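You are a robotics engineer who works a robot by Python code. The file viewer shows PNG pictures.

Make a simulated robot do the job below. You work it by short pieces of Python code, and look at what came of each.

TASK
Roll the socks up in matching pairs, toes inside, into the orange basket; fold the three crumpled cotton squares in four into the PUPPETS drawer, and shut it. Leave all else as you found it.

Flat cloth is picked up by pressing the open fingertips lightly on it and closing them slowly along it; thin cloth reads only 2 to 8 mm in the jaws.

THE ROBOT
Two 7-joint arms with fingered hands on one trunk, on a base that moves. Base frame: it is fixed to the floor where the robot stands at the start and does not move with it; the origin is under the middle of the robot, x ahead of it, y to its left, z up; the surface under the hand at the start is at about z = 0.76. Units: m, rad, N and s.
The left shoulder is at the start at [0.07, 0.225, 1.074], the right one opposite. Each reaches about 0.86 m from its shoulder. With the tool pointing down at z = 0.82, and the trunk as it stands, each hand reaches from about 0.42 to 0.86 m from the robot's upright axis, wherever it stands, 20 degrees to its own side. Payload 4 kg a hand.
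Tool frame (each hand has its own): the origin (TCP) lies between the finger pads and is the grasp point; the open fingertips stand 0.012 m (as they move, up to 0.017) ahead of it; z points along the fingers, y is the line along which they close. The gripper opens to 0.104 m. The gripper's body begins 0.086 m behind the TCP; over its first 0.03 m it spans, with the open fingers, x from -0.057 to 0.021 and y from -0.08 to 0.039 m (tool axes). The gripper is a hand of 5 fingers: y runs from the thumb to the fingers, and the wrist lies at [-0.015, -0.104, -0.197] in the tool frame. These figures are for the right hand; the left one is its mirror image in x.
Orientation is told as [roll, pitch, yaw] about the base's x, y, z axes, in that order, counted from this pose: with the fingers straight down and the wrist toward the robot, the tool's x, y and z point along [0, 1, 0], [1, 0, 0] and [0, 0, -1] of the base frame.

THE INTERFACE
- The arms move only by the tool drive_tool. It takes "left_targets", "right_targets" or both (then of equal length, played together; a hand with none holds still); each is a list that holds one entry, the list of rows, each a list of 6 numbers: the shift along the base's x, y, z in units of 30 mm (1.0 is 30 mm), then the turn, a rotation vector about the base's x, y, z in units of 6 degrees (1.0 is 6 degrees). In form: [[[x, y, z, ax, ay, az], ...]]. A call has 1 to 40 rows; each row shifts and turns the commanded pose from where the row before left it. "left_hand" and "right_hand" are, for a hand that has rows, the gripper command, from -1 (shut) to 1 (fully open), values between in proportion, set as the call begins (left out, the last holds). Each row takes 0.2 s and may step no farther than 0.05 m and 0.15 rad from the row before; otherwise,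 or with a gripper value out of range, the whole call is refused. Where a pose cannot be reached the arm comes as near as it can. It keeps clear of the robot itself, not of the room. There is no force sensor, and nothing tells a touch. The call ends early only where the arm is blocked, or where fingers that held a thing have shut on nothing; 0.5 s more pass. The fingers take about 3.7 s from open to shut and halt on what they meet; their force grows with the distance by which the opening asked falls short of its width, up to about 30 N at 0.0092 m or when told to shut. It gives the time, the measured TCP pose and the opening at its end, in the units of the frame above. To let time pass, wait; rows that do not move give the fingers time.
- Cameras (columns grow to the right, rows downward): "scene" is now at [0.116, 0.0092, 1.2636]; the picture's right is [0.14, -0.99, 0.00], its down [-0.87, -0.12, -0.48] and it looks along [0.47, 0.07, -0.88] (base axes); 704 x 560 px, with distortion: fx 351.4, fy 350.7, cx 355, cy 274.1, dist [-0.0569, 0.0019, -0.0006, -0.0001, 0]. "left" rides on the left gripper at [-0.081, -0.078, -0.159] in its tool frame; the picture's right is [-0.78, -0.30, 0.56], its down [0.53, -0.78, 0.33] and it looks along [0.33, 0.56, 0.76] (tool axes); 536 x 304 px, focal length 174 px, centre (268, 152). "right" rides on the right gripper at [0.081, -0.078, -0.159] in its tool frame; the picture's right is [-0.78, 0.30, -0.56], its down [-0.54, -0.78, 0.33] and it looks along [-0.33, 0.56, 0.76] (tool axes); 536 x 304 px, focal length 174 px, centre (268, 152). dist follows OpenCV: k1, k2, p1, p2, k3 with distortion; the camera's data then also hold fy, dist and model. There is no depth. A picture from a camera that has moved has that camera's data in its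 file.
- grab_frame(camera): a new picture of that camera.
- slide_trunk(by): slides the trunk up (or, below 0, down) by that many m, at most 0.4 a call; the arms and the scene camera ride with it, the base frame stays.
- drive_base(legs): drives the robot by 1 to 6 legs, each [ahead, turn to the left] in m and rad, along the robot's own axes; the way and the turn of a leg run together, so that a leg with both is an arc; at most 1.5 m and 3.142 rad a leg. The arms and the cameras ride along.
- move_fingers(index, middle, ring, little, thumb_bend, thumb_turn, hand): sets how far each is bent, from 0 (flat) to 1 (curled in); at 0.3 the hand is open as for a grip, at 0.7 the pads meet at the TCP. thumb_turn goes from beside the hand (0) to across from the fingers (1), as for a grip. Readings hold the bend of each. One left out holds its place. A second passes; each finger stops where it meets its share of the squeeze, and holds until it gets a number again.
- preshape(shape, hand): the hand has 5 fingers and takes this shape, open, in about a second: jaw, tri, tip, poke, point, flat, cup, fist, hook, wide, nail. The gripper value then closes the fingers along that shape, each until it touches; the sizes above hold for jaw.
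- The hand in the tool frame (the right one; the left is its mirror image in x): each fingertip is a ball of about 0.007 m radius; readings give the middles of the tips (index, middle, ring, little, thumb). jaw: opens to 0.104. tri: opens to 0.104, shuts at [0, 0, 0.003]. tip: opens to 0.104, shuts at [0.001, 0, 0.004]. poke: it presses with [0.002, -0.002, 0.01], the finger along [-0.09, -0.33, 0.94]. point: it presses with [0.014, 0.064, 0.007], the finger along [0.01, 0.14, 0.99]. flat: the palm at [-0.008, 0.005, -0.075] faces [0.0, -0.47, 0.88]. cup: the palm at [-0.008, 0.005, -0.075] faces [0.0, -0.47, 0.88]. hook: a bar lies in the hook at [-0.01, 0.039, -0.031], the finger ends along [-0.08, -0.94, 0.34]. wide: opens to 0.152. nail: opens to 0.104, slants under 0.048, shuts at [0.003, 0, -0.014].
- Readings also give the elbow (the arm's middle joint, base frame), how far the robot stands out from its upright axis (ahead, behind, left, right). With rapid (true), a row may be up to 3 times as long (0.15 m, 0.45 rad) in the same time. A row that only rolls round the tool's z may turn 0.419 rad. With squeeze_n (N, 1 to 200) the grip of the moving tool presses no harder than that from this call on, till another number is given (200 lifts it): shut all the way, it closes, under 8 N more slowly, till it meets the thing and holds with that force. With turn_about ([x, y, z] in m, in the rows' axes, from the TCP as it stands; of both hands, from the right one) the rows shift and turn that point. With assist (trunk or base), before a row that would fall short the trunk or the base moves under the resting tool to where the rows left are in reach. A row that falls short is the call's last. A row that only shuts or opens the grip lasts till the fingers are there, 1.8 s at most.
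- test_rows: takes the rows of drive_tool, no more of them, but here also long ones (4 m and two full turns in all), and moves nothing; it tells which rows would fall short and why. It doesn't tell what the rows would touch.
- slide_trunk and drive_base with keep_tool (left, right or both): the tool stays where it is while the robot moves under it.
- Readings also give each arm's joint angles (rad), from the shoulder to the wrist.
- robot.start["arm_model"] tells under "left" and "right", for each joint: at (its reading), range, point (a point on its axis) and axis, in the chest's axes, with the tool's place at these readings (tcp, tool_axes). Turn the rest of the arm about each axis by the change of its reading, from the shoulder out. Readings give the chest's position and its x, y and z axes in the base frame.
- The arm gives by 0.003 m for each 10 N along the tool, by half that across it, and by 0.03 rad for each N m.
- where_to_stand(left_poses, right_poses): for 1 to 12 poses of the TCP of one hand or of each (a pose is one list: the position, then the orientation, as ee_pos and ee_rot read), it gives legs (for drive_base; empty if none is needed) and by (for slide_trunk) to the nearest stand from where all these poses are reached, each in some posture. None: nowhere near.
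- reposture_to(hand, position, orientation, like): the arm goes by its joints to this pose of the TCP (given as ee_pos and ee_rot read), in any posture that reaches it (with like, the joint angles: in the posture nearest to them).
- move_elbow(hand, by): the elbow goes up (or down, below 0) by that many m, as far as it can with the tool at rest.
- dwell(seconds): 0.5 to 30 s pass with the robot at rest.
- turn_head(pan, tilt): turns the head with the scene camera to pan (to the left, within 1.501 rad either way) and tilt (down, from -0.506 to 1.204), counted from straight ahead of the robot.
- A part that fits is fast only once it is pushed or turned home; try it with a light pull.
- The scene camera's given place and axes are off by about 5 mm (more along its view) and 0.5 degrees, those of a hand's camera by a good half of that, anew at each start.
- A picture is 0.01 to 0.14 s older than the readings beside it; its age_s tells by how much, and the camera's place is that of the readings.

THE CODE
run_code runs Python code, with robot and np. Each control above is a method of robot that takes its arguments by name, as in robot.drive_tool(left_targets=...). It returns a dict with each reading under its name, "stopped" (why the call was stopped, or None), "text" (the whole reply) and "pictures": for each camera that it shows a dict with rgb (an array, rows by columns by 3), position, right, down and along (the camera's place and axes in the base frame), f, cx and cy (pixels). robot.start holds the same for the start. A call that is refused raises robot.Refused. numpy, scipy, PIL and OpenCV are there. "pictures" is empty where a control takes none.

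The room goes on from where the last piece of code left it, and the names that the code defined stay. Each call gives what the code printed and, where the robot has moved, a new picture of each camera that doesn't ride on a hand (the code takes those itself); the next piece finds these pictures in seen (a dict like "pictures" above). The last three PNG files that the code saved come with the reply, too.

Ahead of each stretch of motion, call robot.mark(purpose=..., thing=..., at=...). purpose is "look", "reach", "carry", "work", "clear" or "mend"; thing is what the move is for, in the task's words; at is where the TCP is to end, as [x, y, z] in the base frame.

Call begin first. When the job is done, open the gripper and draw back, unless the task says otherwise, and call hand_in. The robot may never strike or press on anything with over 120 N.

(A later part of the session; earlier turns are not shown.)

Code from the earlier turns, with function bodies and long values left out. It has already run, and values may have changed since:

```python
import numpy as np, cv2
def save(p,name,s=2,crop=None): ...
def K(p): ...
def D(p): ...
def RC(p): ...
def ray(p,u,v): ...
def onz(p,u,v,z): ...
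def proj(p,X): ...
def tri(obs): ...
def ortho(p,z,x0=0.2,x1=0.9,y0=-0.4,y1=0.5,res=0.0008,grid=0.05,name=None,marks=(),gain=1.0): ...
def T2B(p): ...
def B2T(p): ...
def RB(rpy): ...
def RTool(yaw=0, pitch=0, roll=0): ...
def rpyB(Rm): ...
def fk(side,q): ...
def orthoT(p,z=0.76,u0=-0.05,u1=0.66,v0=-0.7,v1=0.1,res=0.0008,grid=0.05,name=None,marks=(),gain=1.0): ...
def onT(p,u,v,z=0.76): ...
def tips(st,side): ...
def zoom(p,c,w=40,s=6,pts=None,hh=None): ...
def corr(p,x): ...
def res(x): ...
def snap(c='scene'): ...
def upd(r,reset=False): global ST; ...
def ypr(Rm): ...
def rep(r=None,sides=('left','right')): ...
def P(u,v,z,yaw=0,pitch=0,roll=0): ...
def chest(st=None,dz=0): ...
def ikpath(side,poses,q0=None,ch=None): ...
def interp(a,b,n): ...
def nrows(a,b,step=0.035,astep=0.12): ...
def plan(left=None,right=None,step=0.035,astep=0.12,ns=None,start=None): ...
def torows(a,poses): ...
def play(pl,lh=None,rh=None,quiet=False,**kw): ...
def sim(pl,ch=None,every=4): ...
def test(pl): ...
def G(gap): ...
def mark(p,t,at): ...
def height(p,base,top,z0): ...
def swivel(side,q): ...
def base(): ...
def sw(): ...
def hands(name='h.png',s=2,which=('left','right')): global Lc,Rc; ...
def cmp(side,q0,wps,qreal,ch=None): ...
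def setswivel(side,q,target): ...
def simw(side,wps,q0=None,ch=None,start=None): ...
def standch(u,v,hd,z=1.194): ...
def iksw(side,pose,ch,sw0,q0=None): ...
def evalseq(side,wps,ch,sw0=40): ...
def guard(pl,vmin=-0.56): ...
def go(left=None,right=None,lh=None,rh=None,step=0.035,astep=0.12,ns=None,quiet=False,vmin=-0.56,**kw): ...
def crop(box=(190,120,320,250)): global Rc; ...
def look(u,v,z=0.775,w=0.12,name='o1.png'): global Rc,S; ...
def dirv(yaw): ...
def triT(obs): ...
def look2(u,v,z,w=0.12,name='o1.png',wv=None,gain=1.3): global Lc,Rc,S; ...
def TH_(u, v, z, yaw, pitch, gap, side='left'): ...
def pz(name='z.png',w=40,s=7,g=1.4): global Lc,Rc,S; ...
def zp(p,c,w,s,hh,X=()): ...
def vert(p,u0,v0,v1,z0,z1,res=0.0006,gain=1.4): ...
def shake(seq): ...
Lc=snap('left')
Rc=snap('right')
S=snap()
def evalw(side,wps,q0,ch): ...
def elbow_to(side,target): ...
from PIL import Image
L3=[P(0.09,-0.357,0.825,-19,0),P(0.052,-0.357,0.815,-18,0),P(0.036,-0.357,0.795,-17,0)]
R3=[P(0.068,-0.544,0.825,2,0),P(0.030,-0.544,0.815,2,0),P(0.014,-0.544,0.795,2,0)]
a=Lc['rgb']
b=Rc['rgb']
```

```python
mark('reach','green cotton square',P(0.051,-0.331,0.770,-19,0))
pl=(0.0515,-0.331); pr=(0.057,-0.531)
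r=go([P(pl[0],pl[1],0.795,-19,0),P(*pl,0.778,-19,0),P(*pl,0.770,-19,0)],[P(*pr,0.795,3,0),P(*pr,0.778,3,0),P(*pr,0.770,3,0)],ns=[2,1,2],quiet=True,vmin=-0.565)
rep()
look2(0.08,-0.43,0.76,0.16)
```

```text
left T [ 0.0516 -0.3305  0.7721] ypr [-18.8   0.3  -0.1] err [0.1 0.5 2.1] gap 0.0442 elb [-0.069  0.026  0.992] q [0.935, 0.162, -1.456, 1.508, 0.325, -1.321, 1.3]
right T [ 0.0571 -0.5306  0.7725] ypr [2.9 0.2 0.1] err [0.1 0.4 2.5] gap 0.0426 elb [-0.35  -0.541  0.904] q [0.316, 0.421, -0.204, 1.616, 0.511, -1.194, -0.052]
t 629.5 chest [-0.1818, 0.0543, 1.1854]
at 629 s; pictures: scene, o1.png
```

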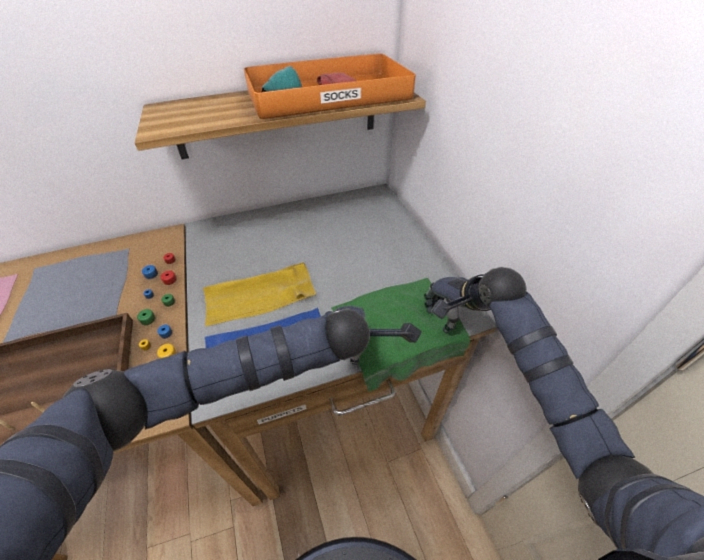

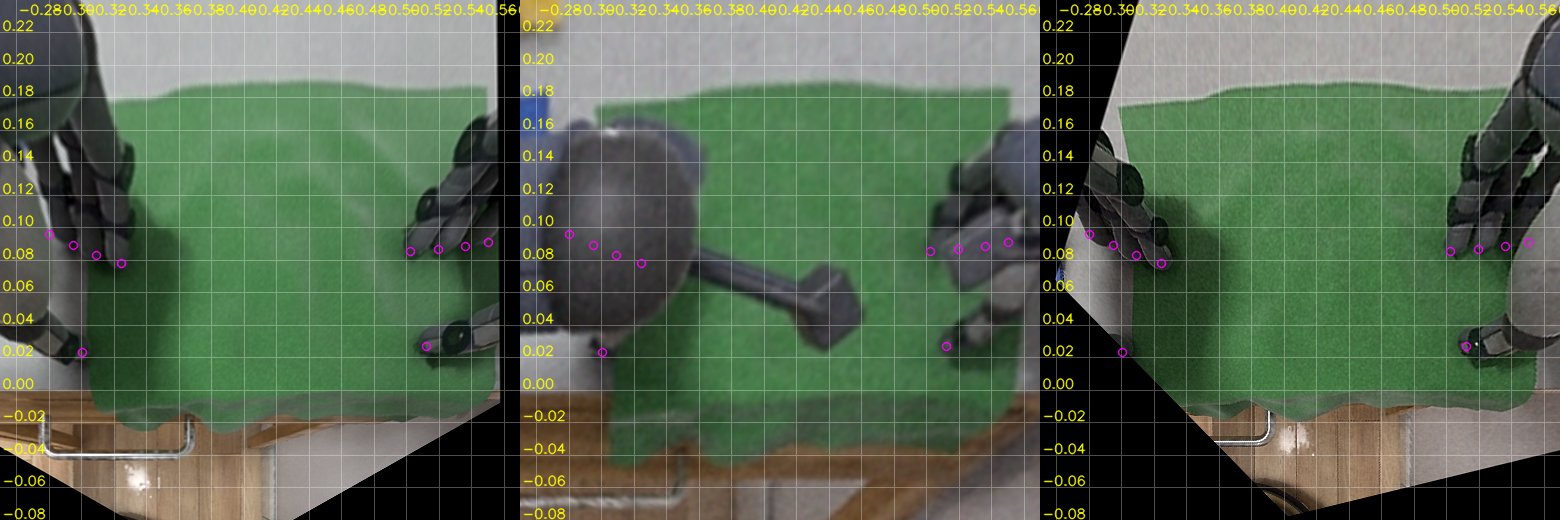

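```python
mark('mend','green cotton square',P(0.051,-0.352,0.770,-19,0))
pl2=(0.051,-0.352); pr2=(0.057,-0.551)
r=go([P(*pl,0.785,-19,0),P(*pl2,0.785,-19,0),P(*pl2,0.770,-19,0)],[P(*pr,0.785,3,0),P(*pr2,0.785,3,0),P(*pr2,0.770,3,0)],ns=[1,1,3],quiet=True,vmin=-0.565)
rep()
look2(0.08,-0.44,0.76,0.16)
```

```text
left T [ 0.0512 -0.3519  0.7721] ypr [-18.9   0.2  -0.2] err [0.2 0.1 2.1] gap 0.0442 elb [-0.07   0.004  0.995] q [0.951, 0.098, -1.464, 1.438, 0.333, -1.312, 1.304]
right T [ 0.0569 -0.5511  0.7726] ypr [2.9 0.2 0.1] err [-0.1 -0.1  2.6] gap 0.0424 elb [-0.351 -0.551  0.908] q [0.325, 0.45, -0.182, 1.587, 0.557, -1.18, -0.091]
t 631.0 chest [-0.1815, 0.0546, 1.1849]
at 631 s; pictures: scene, o1.png
```

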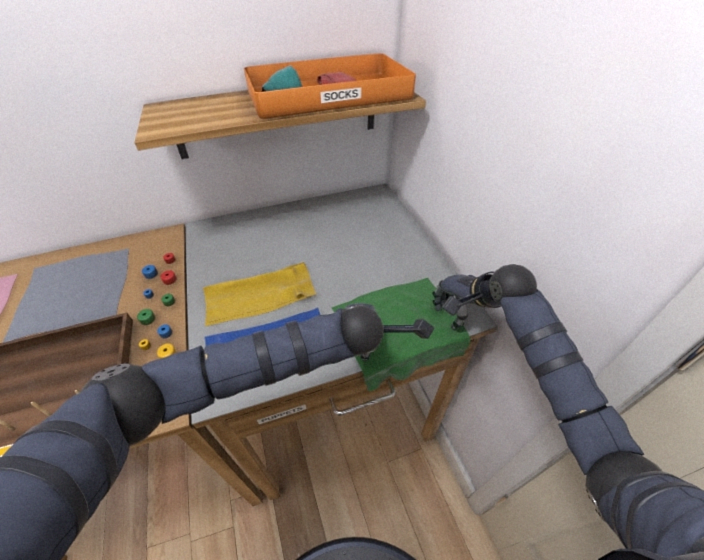

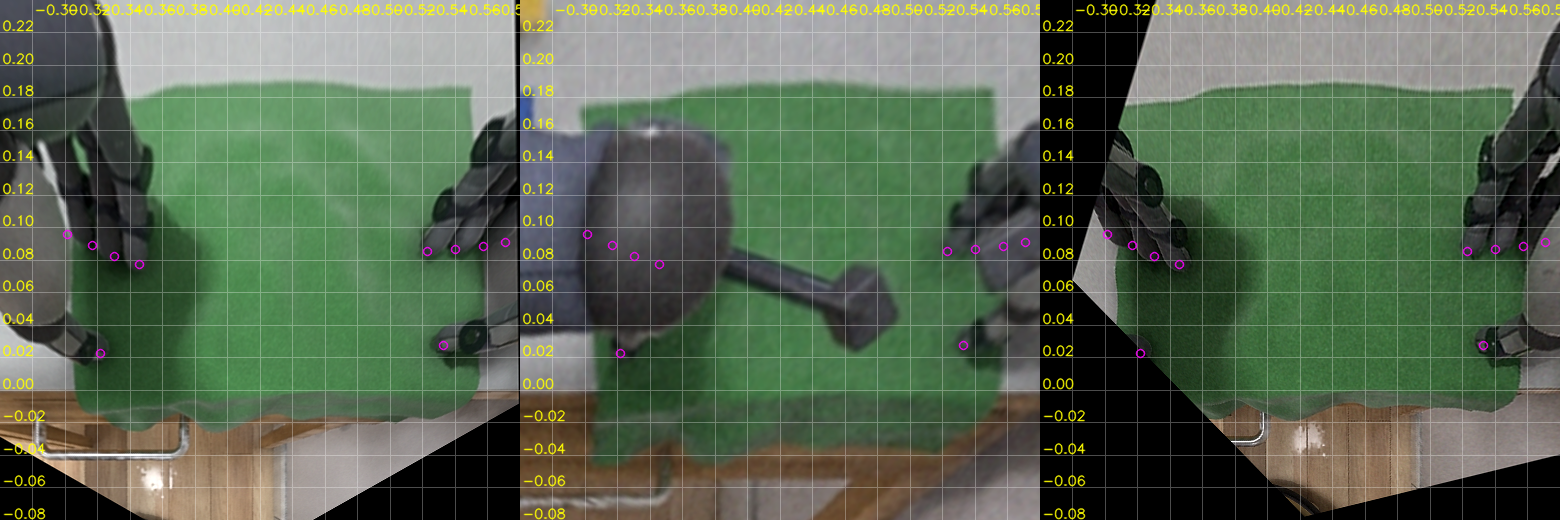

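```python
mark('work','green cotton square',P(0.056,-0.356,0.83,-19,0))
pl3=(0.051,-0.356); pr3=(0.057,-0.547)
r=go([P(*pl3,0.770,-19,0)],[P(*pr3,0.770,3,0)],lh=-1,rh=-1,ns=[8],quiet=True,vmin=-0.565,squeeze_n=15)
r=go([P(0.056,-0.356,0.83,-19,0)],[P(0.058,-0.547,0.83,3,0)],step=0.015,quiet=True,vmin=-0.57)
rep()
look2(0.08,-0.44,0.76,0.16)
a=Lc['rgb']; b=Rc['rgb']
Image.fromarray(np.concatenate([a,b],0)).resize((536*2,608*2),Image.LANCZOS).save('h.png')
simw('right',[P(0.06,-0.547,0.92,3,0)])
```

```text
left T [ 0.057  -0.3557  0.8302] ypr [-18.8  -0.   -0.1] err [1.  0.3 0.2] gap 0.0 elb [-0.057  0.002  1.015] q [1.021, 0.098, -1.389, 1.518, 0.407, -1.431, 1.253]
right T [ 0.058  -0.5467  0.8302] ypr [ 2.9 -0.   0.1] err [0.  0.3 0.2] gap 0.0 elb [-0.336 -0.559  0.917] q [0.386, 0.463, -0.161, 1.698, 0.567, -1.346, -0.04]
t 636.3 chest [-0.1805, 0.0542, 1.1842]
  [ 0.06  -0.547  0.92 ] [ 3. -0.  0.] q [ 0.54  0.49 -0.15  1.79  0.62 -1.57  0.02] sw 28.7 elb [-0.3  -0.57  0.94] minv -0.575 wr [-0.04 -0.57  1.12]
at 637 s; pictures: scene, o1.png, h.png
```

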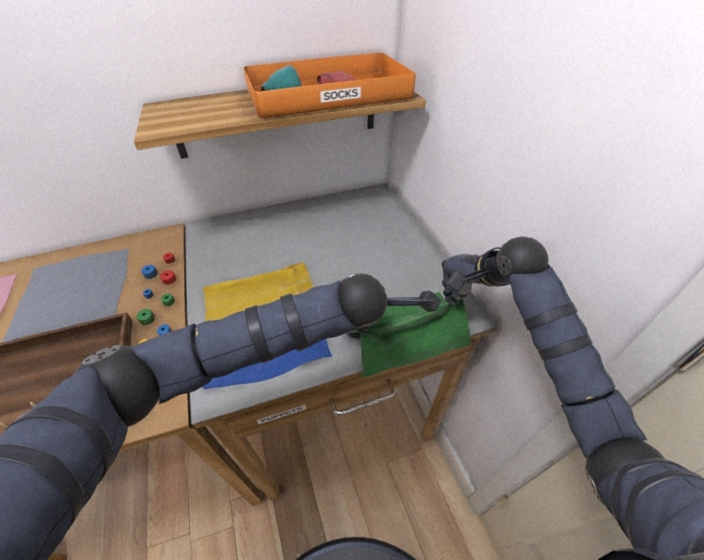

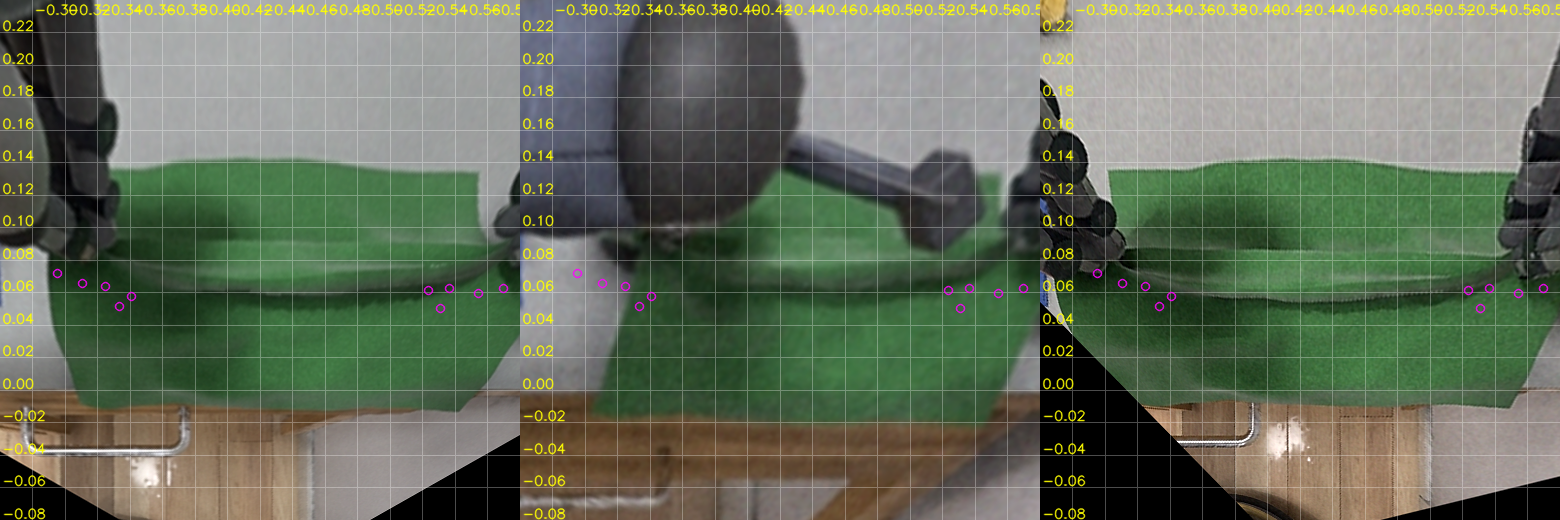

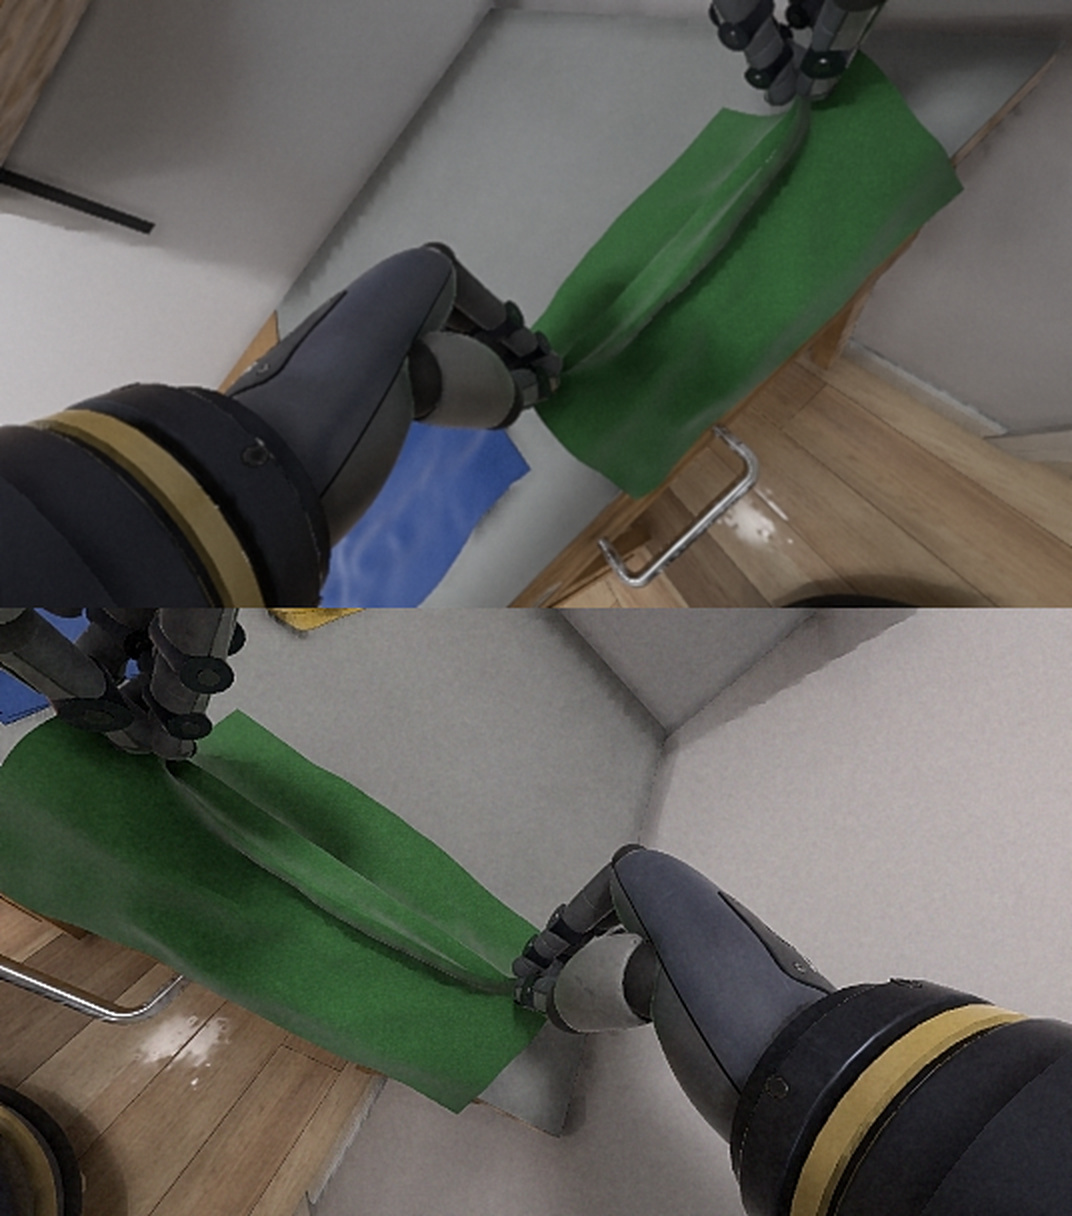

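```python
mark('work','green cotton square',P(0.066,-0.339,0.925,-19,0))
Lw=[P(0.062,-0.346,0.875,-19,0),P(0.066,-0.339,0.925,-19,0)]; Rw=[P(0.064,-0.543,0.875,3,0),P(0.068,-0.537,0.925,3,0)]
simw('right',Rw)
r=go(Lw,Rw,step=0.025,quiet=True,vmin=-0.572)
rep()
look2(0.08,-0.44,0.76,0.16)
a=Lc['rgb']; b=Rc['rgb']
Image.fromarray(np.concatenate([a,b],0)).resize((536*2,608*2),Image.LANCZOS).save('h.png')
s=S['rgb'][230:380,330:500].astype(float)
s=np.clip((s/255)**0.7*255*1.1,0,255).astype(np.uint8)
Image.fromarray(s).resize((1020,900),Image.LANCZOS).save('s.png')
```

```text
[ 0.064 -0.543  0.875] [ 3. -0.  0.] q [ 0.47  0.47 -0.16  1.74  0.58 -1.46 -0.01] sw 29.1 elb [-0.32 -0.56  0.93] minv -0.565 wr [-0.04 -0.56  1.07] 
  [ 0.068 -0.537  0.925] [ 3. -0.  0.] q [ 0.57  0.47 -0.17  1.78  0.6  -1.58  0.03] sw 28.0 elb [-0.29 -0.57  0.95] minv -0.570 wr [-0.04 -0.56  1.12] 
left T [ 0.0668 -0.3387  0.9256] ypr [-18.9  -0.   -0.1] err [0.8 0.3 0.6] gap 0.0 elb [-0.033  0.014  1.059] q [1.162, 0.145, -1.29, 1.648, 0.56, -1.587, 1.204]
right T [ 0.0674 -0.5357  0.9261] ypr [ 2.9 -0.   0.1] err [-0.6  1.3  1.1] gap 0.0 elb [-0.291 -0.57   0.946] q [0.569, 0.469, -0.173, 1.782, 0.604, -1.585, 0.04]
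t 638.3 chest [-0.1807, 0.0544, 1.1848]
at 639 s; pictures: scene, o1.png, h.png, s.png
```

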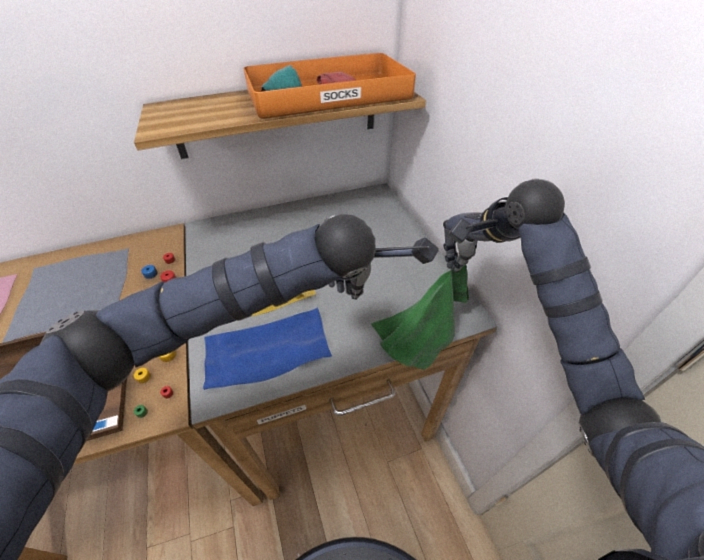

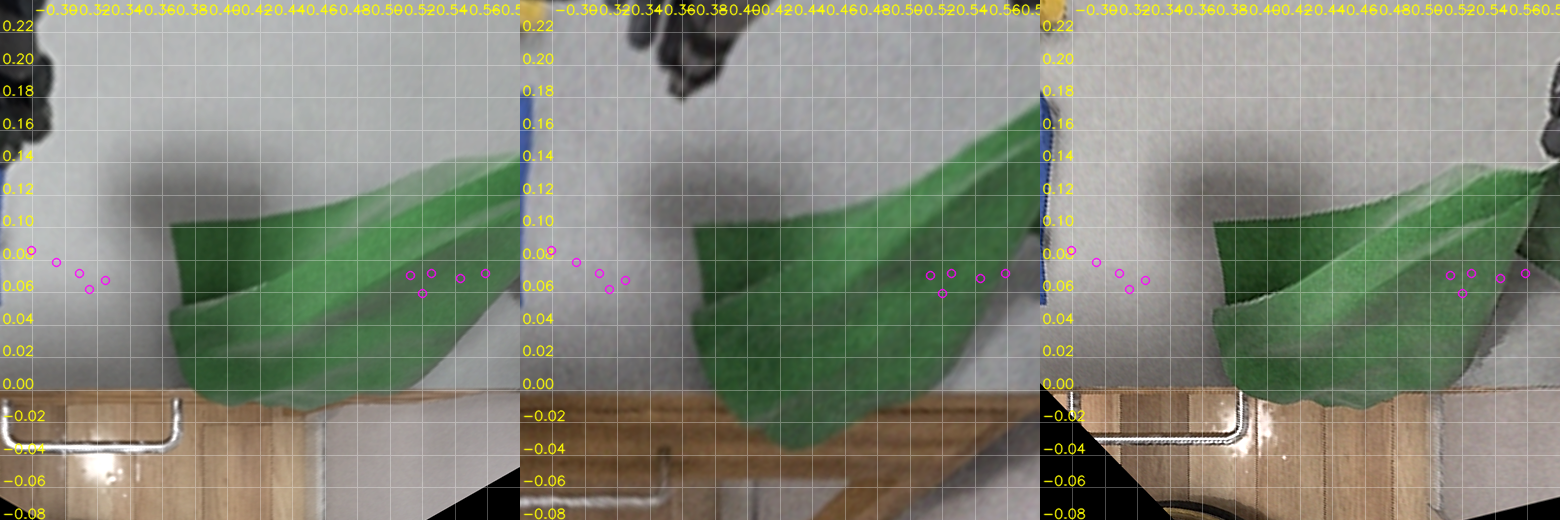

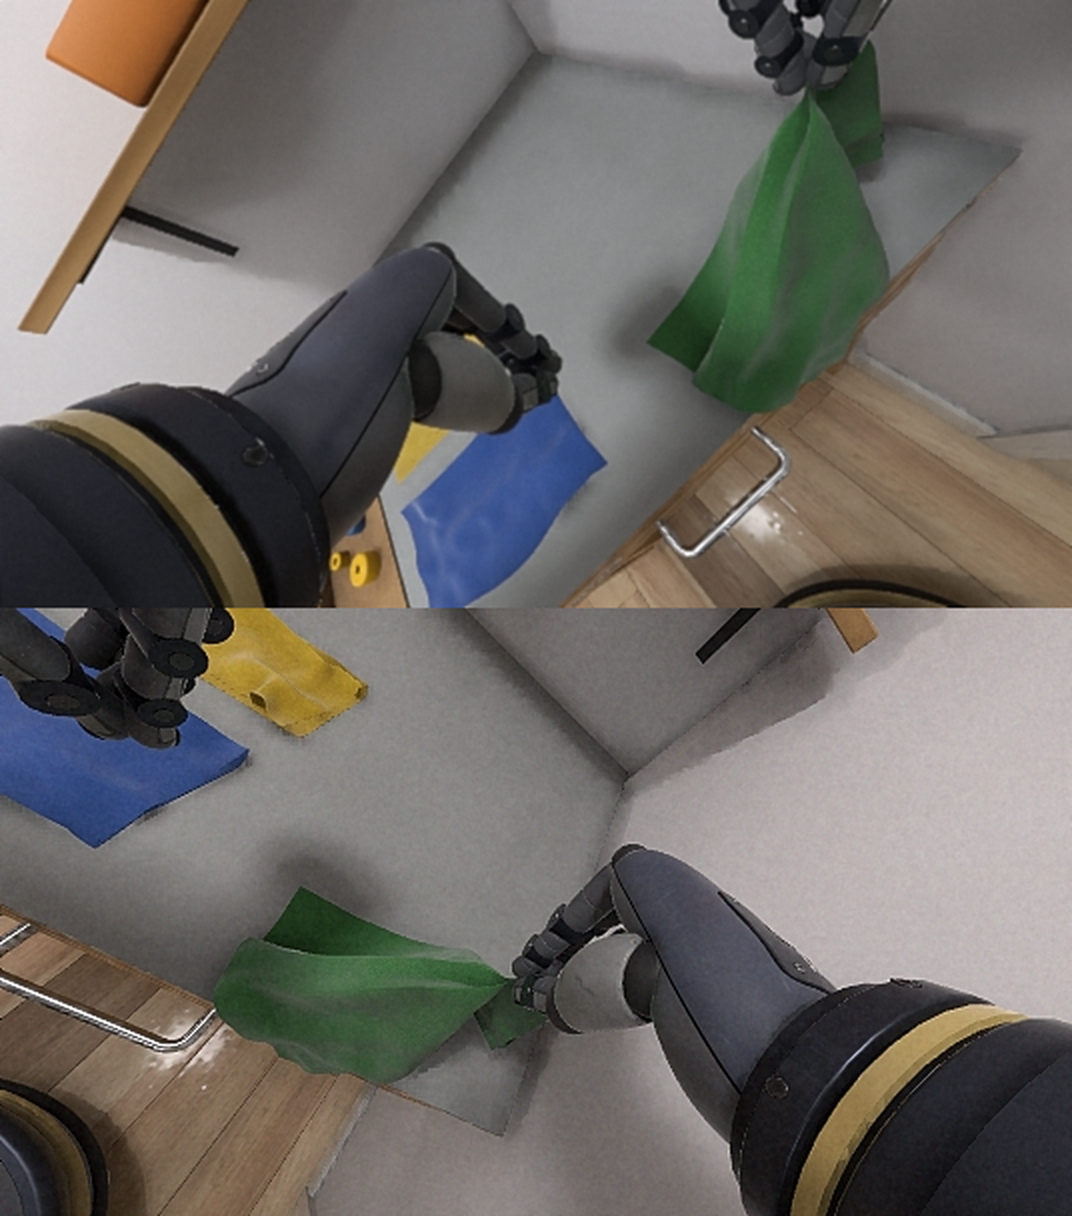

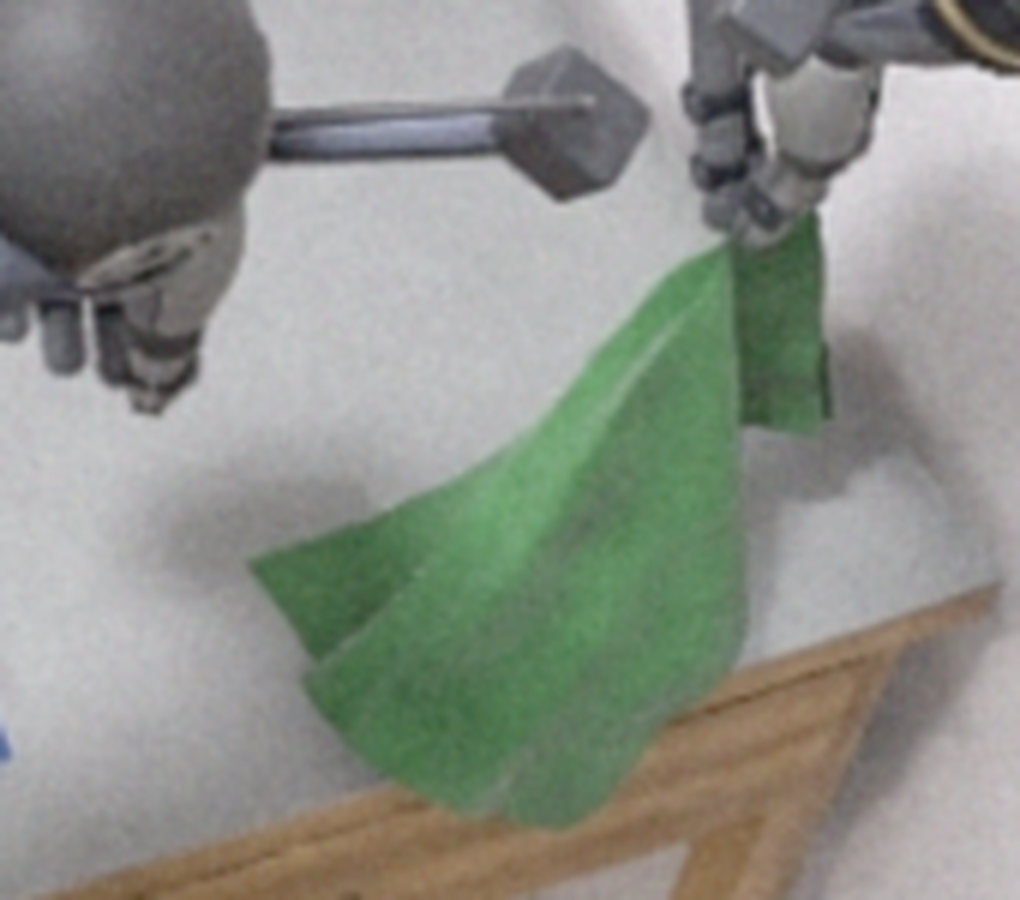

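```python
mark('mend','green cotton square',P(0.083,-0.405,0.768,-35,0))
Lw=[P(0.09,-0.375,0.85,-30,0),P(0.085,-0.403,0.795,-35,0),P(0.084,-0.404,0.778,-35,0)]
simw('left',Lw)
r=go(Lw,None,quiet=True,vmin=-0.575)
rep()
look2(0.08,-0.44,0.76,0.16)
```

```text
[ 0.09  -0.375  0.85 ] [-30.  -0.   0.] q [ 1.1   0.09 -1.37  1.4   0.54 -1.26  1.  ] sw 65.9 elb [-0.05 -0.    1.04] minv -0.004 wr [ 0.01 -0.31  1.05] 
  [ 0.085 -0.403  0.795] [-35.  -0.   0.] q [ 1.04  0.   -1.42  1.21  0.52 -1.08  0.93] sw 65.6 elb [-0.06 -0.03  1.02] minv -0.029 wr [ 0.01 -0.33  0.99] 
  [ 0.084 -0.404  0.778] [-35.  -0.   0.] q [ 1.02 -0.01 -1.43  1.18  0.5  -1.05  0.94] sw 65.4 elb [-0.07 -0.03  1.01] minv -0.032 wr [ 0.01 -0.33  0.98] 
left T [ 0.0846 -0.4043  0.7787] ypr [-35.   -0.1   0.1] err [ 0.6 -0.3  0.7] gap 0.0 elb [-0.067 -0.033  1.013] q [1.014, -0.012, -1.422, 1.175, 0.496, -1.054, 0.927]
right T [ 0.0678 -0.5364  0.9254] ypr [ 2.9 -0.   0.1] err [-0.2  0.6  0.4] gap 0.0 elb [-0.291 -0.57   0.946] q [0.571, 0.469, -0.173, 1.778, 0.606, -1.583, 0.038]
t 640.6 chest [-0.1806, 0.0543, 1.1842]
at 641 s; pictures: scene, o1.png
```

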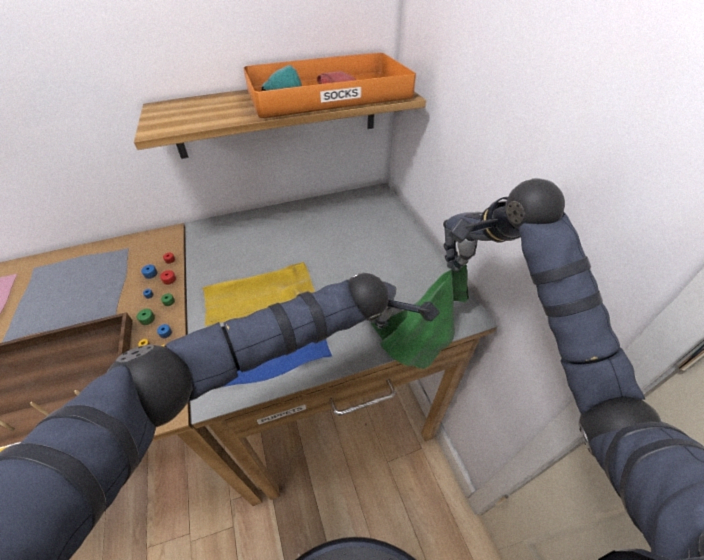

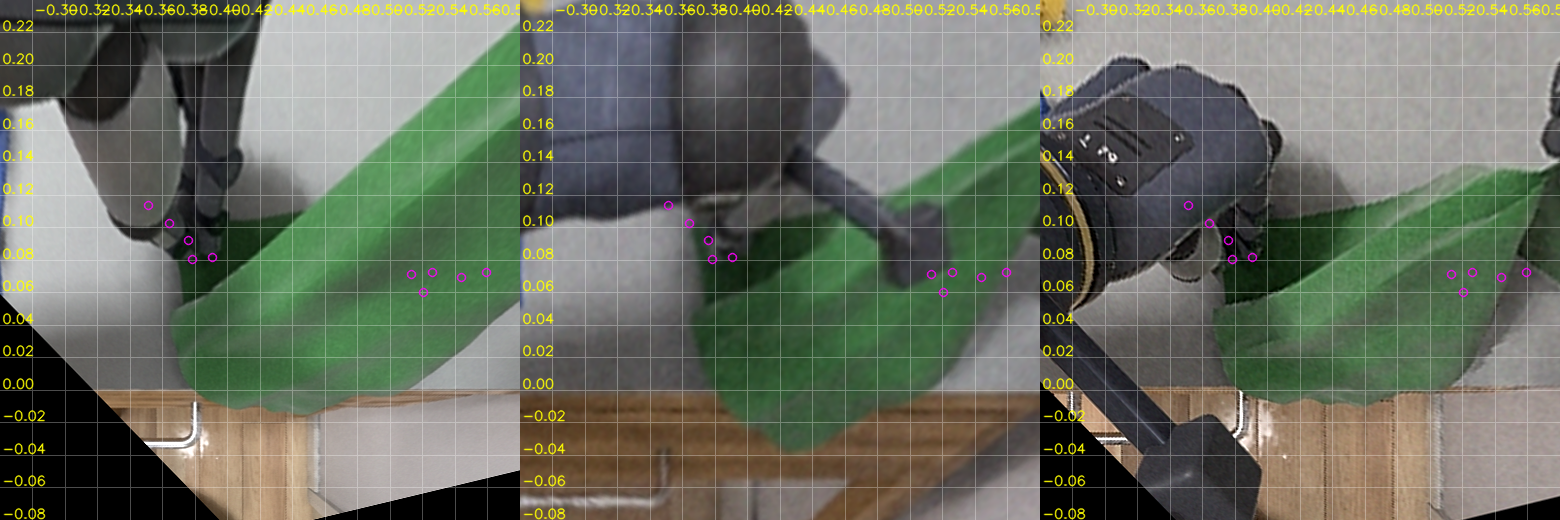

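```python
mark('mend','green cotton square',P(0.175,-0.358,0.768,-35,0))
r=go([P(0.084,-0.404,0.768,-35,0)],[P(0.068,-0.537,0.915,3,0)],ns=[2],quiet=True,vmin=-0.575); rep()
r=go([P(0.13,-0.378,0.768,-35,0),P(0.175,-0.358,0.768,-35,0)],[P(0.07,-0.542,0.878,3,0),P(0.075,-0.545,0.842,3,0)],step=0.015,quiet=True,vmin=-0.575)
rep()
look2(0.08,-0.44,0.76,0.16)
a=Lc['rgb']; b=Rc['rgb']
Image.fromarray(np.concatenate([a,b],0)).resize((536*2,608*2),Image.LANCZOS).save('h.png')
```

```text
left T [ 0.0847 -0.4048  0.7715] ypr [-35.    0.1   0.1] err [ 0.7 -0.8  3.5] gap 0.0 elb [-0.069 -0.035  1.009] q [1.004, -0.019, -1.426, 1.154, 0.485, -1.035, 0.925]
right T [ 0.0678 -0.536   0.9155] ypr [ 2.9 -0.   0.1] err [-0.2  1.   0.5] gap 0.0 elb [-0.295 -0.569  0.942] q [0.552, 0.468, -0.175, 1.77, 0.599, -1.557, 0.033]
t 641.5 chest [-0.1814, 0.0543, 1.1842]
left T [ 0.1752 -0.3591  0.7713] ypr [-35.    0.1   0.1] err [ 0.2 -1.1  3.3] gap 0.0 elb [-0.055 -0.024  1.029] q [1.068, 0.023, -1.374, 0.918, 0.677, -0.855, 0.663]
right T [ 0.0744 -0.5443  0.8433] ypr [ 2.9 -0.   0.1] err [-0.6  0.7  1.3] gap 0.0 elb [-0.317 -0.558  0.925] q [0.454, 0.45, -0.188, 1.653, 0.565, -1.361, -0.033]
t 643.8 chest [-0.1816, 0.0541, 1.1847]
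at 644 s; pictures: scene, o1.png, h.png
```

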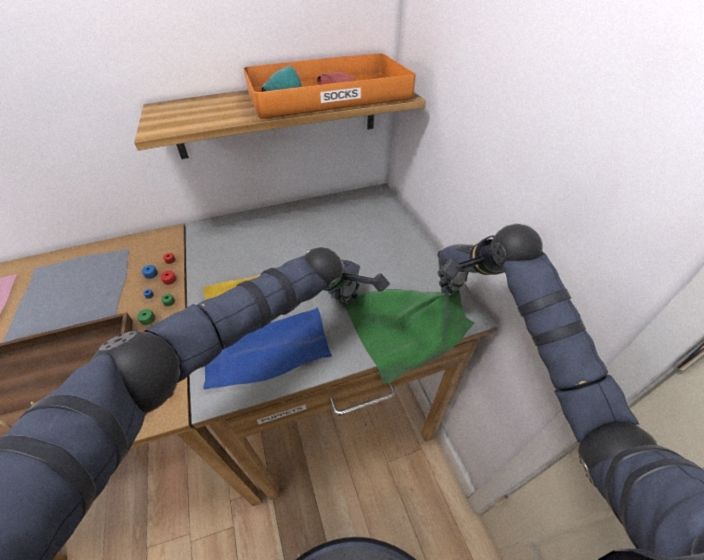

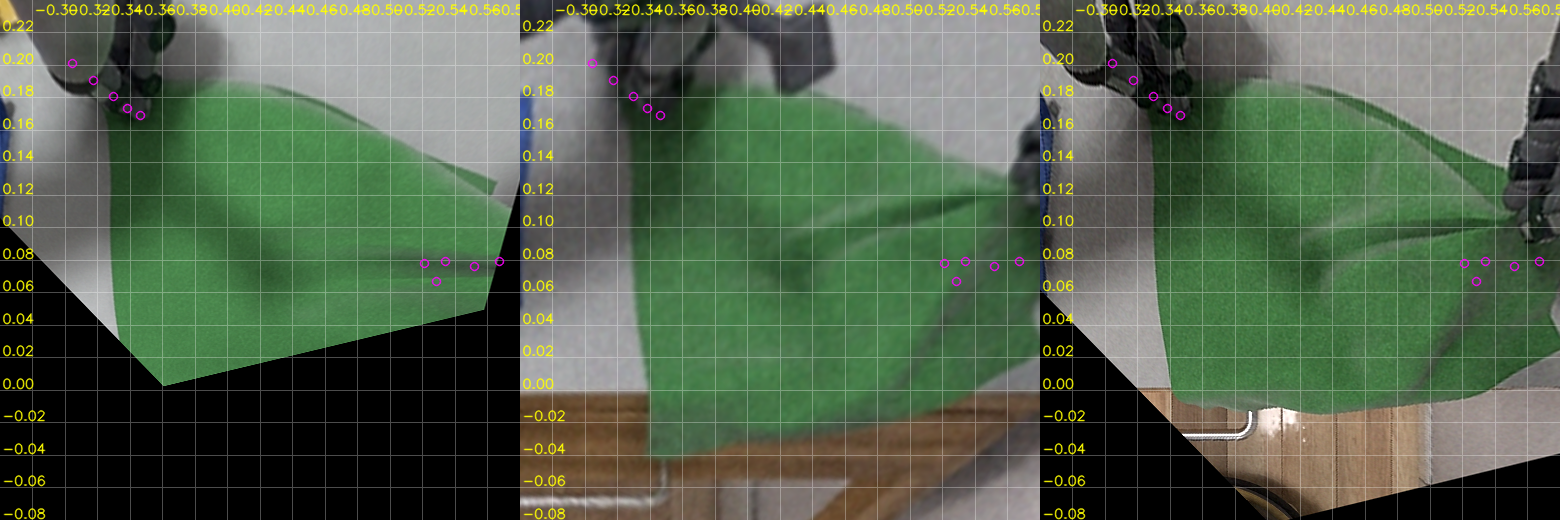

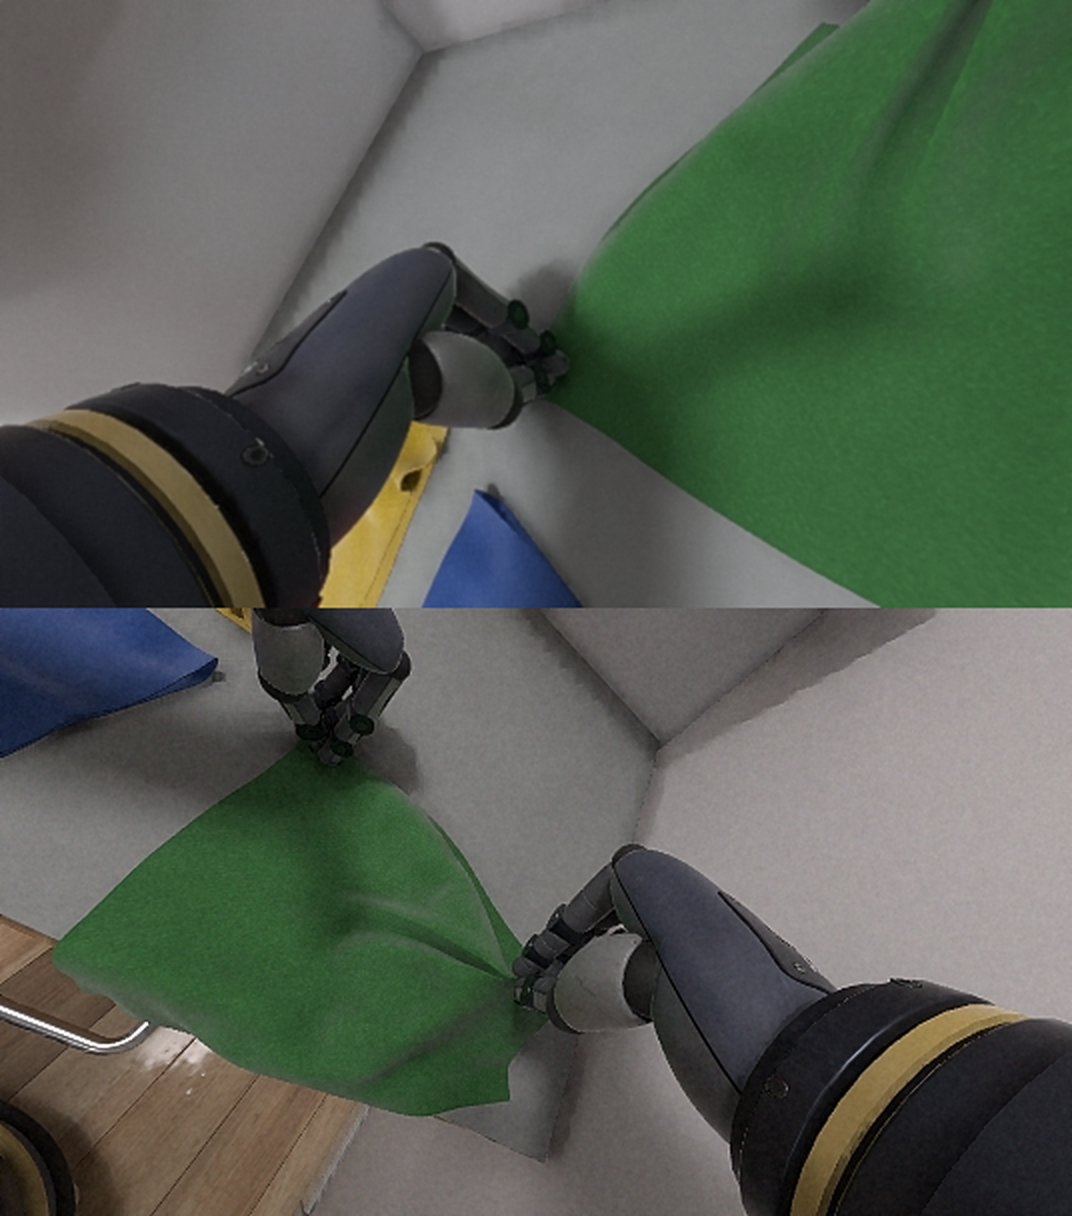

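```python
mark('mend','green cotton square',P(0.066,-0.378,0.795,-14,0))
r=go([P(0.175,-0.358,0.79,-35,0)],None,ns=[1],quiet=True,vmin=-0.575)
r=go([P(0.13,-0.365,0.805,-25,0),P(0.066,-0.378,0.797,-14,0)],None,lh=G(0.05),ns=[3,4],quiet=True,vmin=-0.575)
rep()
look2(0.08,-0.40,0.76,0.13)
a=Lc['rgb']; b=Rc['rgb']
Image.fromarray(np.concatenate([a,b],0)).resize((536*2,608*2),Image.LANCZOS).save('h.png')
```

```text
left T [ 0.0671 -0.3776  0.7983] ypr [-14.2   0.2  -0.2] err [1.1 0.4 1.3] gap 0.0499 elb [-0.07  -0.028  1.005] q [0.988, 0.0, -1.407, 1.335, 0.344, -1.381, 1.312]
right T [ 0.0745 -0.5445  0.8424] ypr [ 2.9 -0.   0.1] err [-0.5  0.5  0.4] gap 0.0 elb [-0.318 -0.558  0.924] q [0.452, 0.452, -0.188, 1.656, 0.565, -1.361, -0.031]
t 646.8 chest [-0.1808, 0.054, 1.1838]
at 647 s; pictures: scene, o1.png, h.png
```

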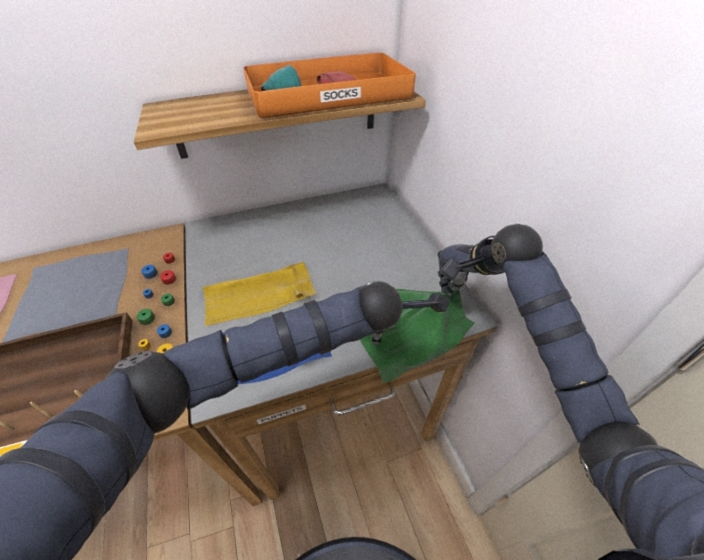

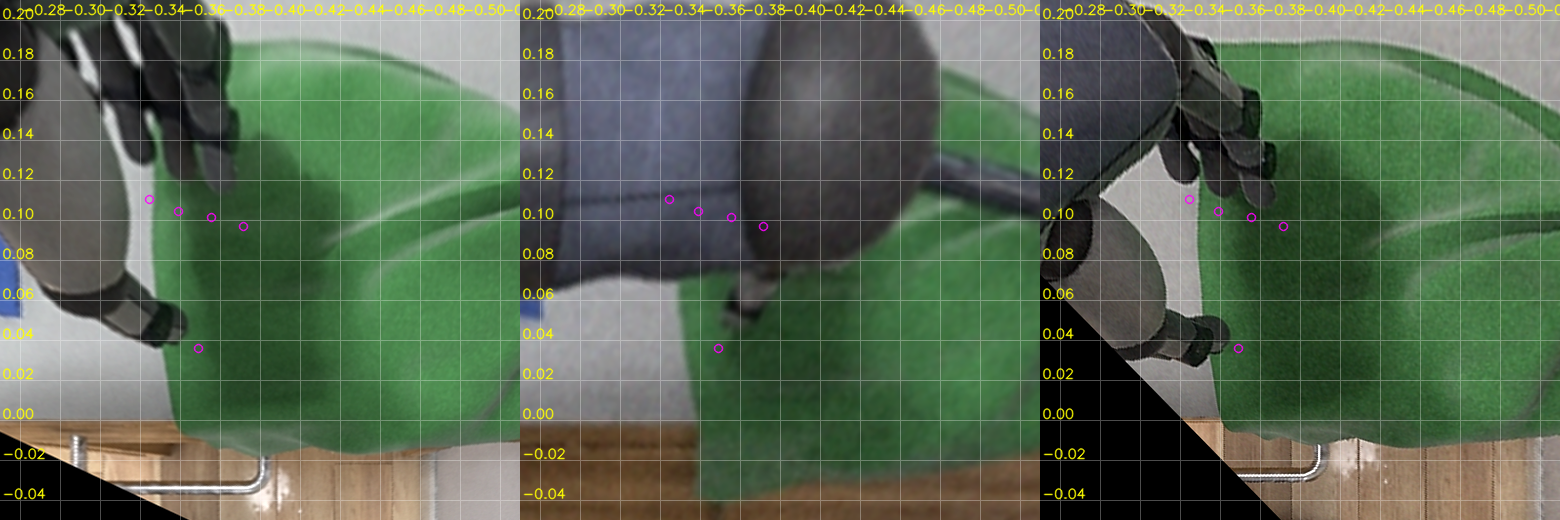

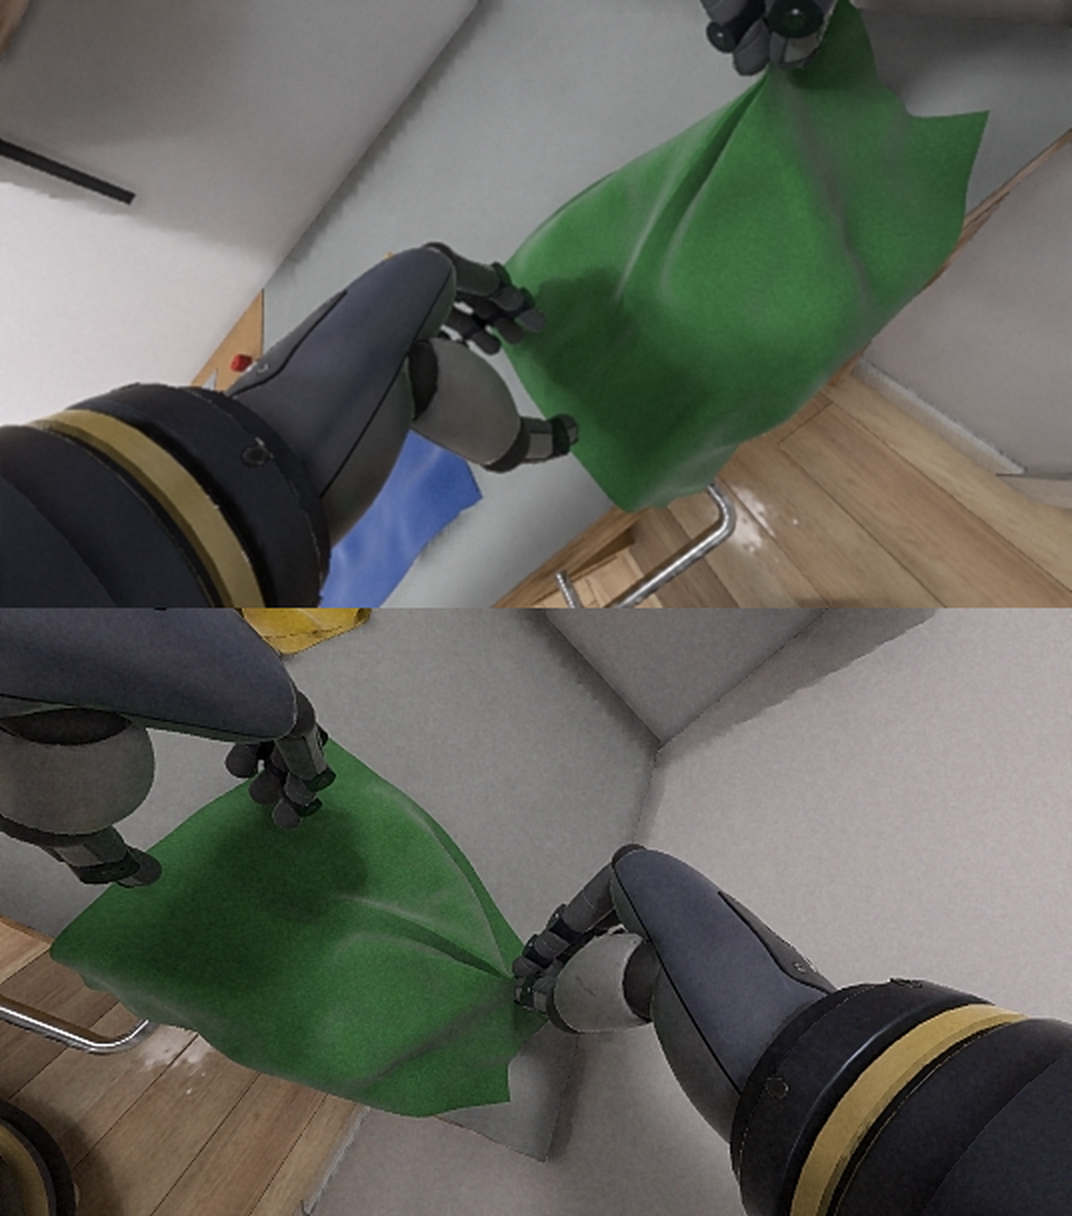

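```python
pl=(0.0615,-0.379)
r=go([P(*pl,0.778,-14,0),P(*pl,0.769,-14,0)],[P(0.07,-0.545,0.835,3,0),P(0.068,-0.545,0.83,3,0)],ns=[2,2],quiet=True,vmin=-0.575)
rep()
r=go([P(0.0615,-0.380,0.7685,-14,0)],None,lh=-1,ns=[9],quiet=True,vmin=-0.575,squeeze_n=20)
rep()
r=go([P(0.063,-0.376,0.795,-15,0)],None,ns=[3],quiet=True,vmin=-0.575)
rep()
look2(0.08,-0.42,0.76,0.15)
a=Lc['rgb']; b=Rc['rgb']
Image.fromarray(np.concatenate([a,b],0)).resize((536*2,608*2),Image.LANCZOS).save('h.png')
```

```text
left T [ 0.0624 -0.3797  0.7723] ypr [-14.3   0.2  -0.3] err [ 0.9 -0.7  3.3] gap 0.0502 elb [-0.077 -0.032  0.998] q [0.958, -0.016, -1.443, 1.279, 0.319, -1.323, 1.339]
right T [ 0.0678 -0.5443  0.8311] ypr [2.9 0.1 0.1] err [-0.2  0.7  1.1] gap 0.0 elb [-0.327 -0.557  0.921] q [0.417, 0.456, -0.185, 1.662, 0.564, -1.333, -0.037]
t 648.1 chest [-0.1813, 0.0543, 1.1853]
left T [ 0.0624 -0.3797  0.7731] ypr [-14.3   0.4  -0.2] err [0.9 0.3 4.6] gap 0.0 elb [-0.077 -0.032  0.998] q [0.96, -0.016, -1.443, 1.283, 0.316, -1.326, 1.34]
right T [ 0.0675 -0.5439  0.831 ] ypr [ 2.9 -0.   0.1] err [-0.5  1.1  1. ] gap 0.0 elb [-0.327 -0.557  0.921] q [0.415, 0.456, -0.185, 1.662, 0.564, -1.333, -0.037]
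t 653.0 chest [-0.1815, 0.0545, 1.1852]
left T [ 0.064  -0.3757  0.7951] ypr [-14.8   0.1  -0.2] err [1.  0.3 0.1] gap 0.0 elb [-0.07  -0.025  1.005] q [0.983, 0.007, -1.417, 1.346, 0.344, -1.372, 1.314]
right T [ 0.0681 -0.5444  0.8306] ypr [ 2.9 -0.   0.1] err [0.1 0.6 0.6] gap 0.0 elb [-0.327 -0.557  0.921] q [0.415, 0.456, -0.185, 1.663, 0.564, -1.333, -0.037]
t 654.1 chest [-0.1806, 0.0542, 1.1852]
at 654 s; pictures: scene, o1.png, h.png
```

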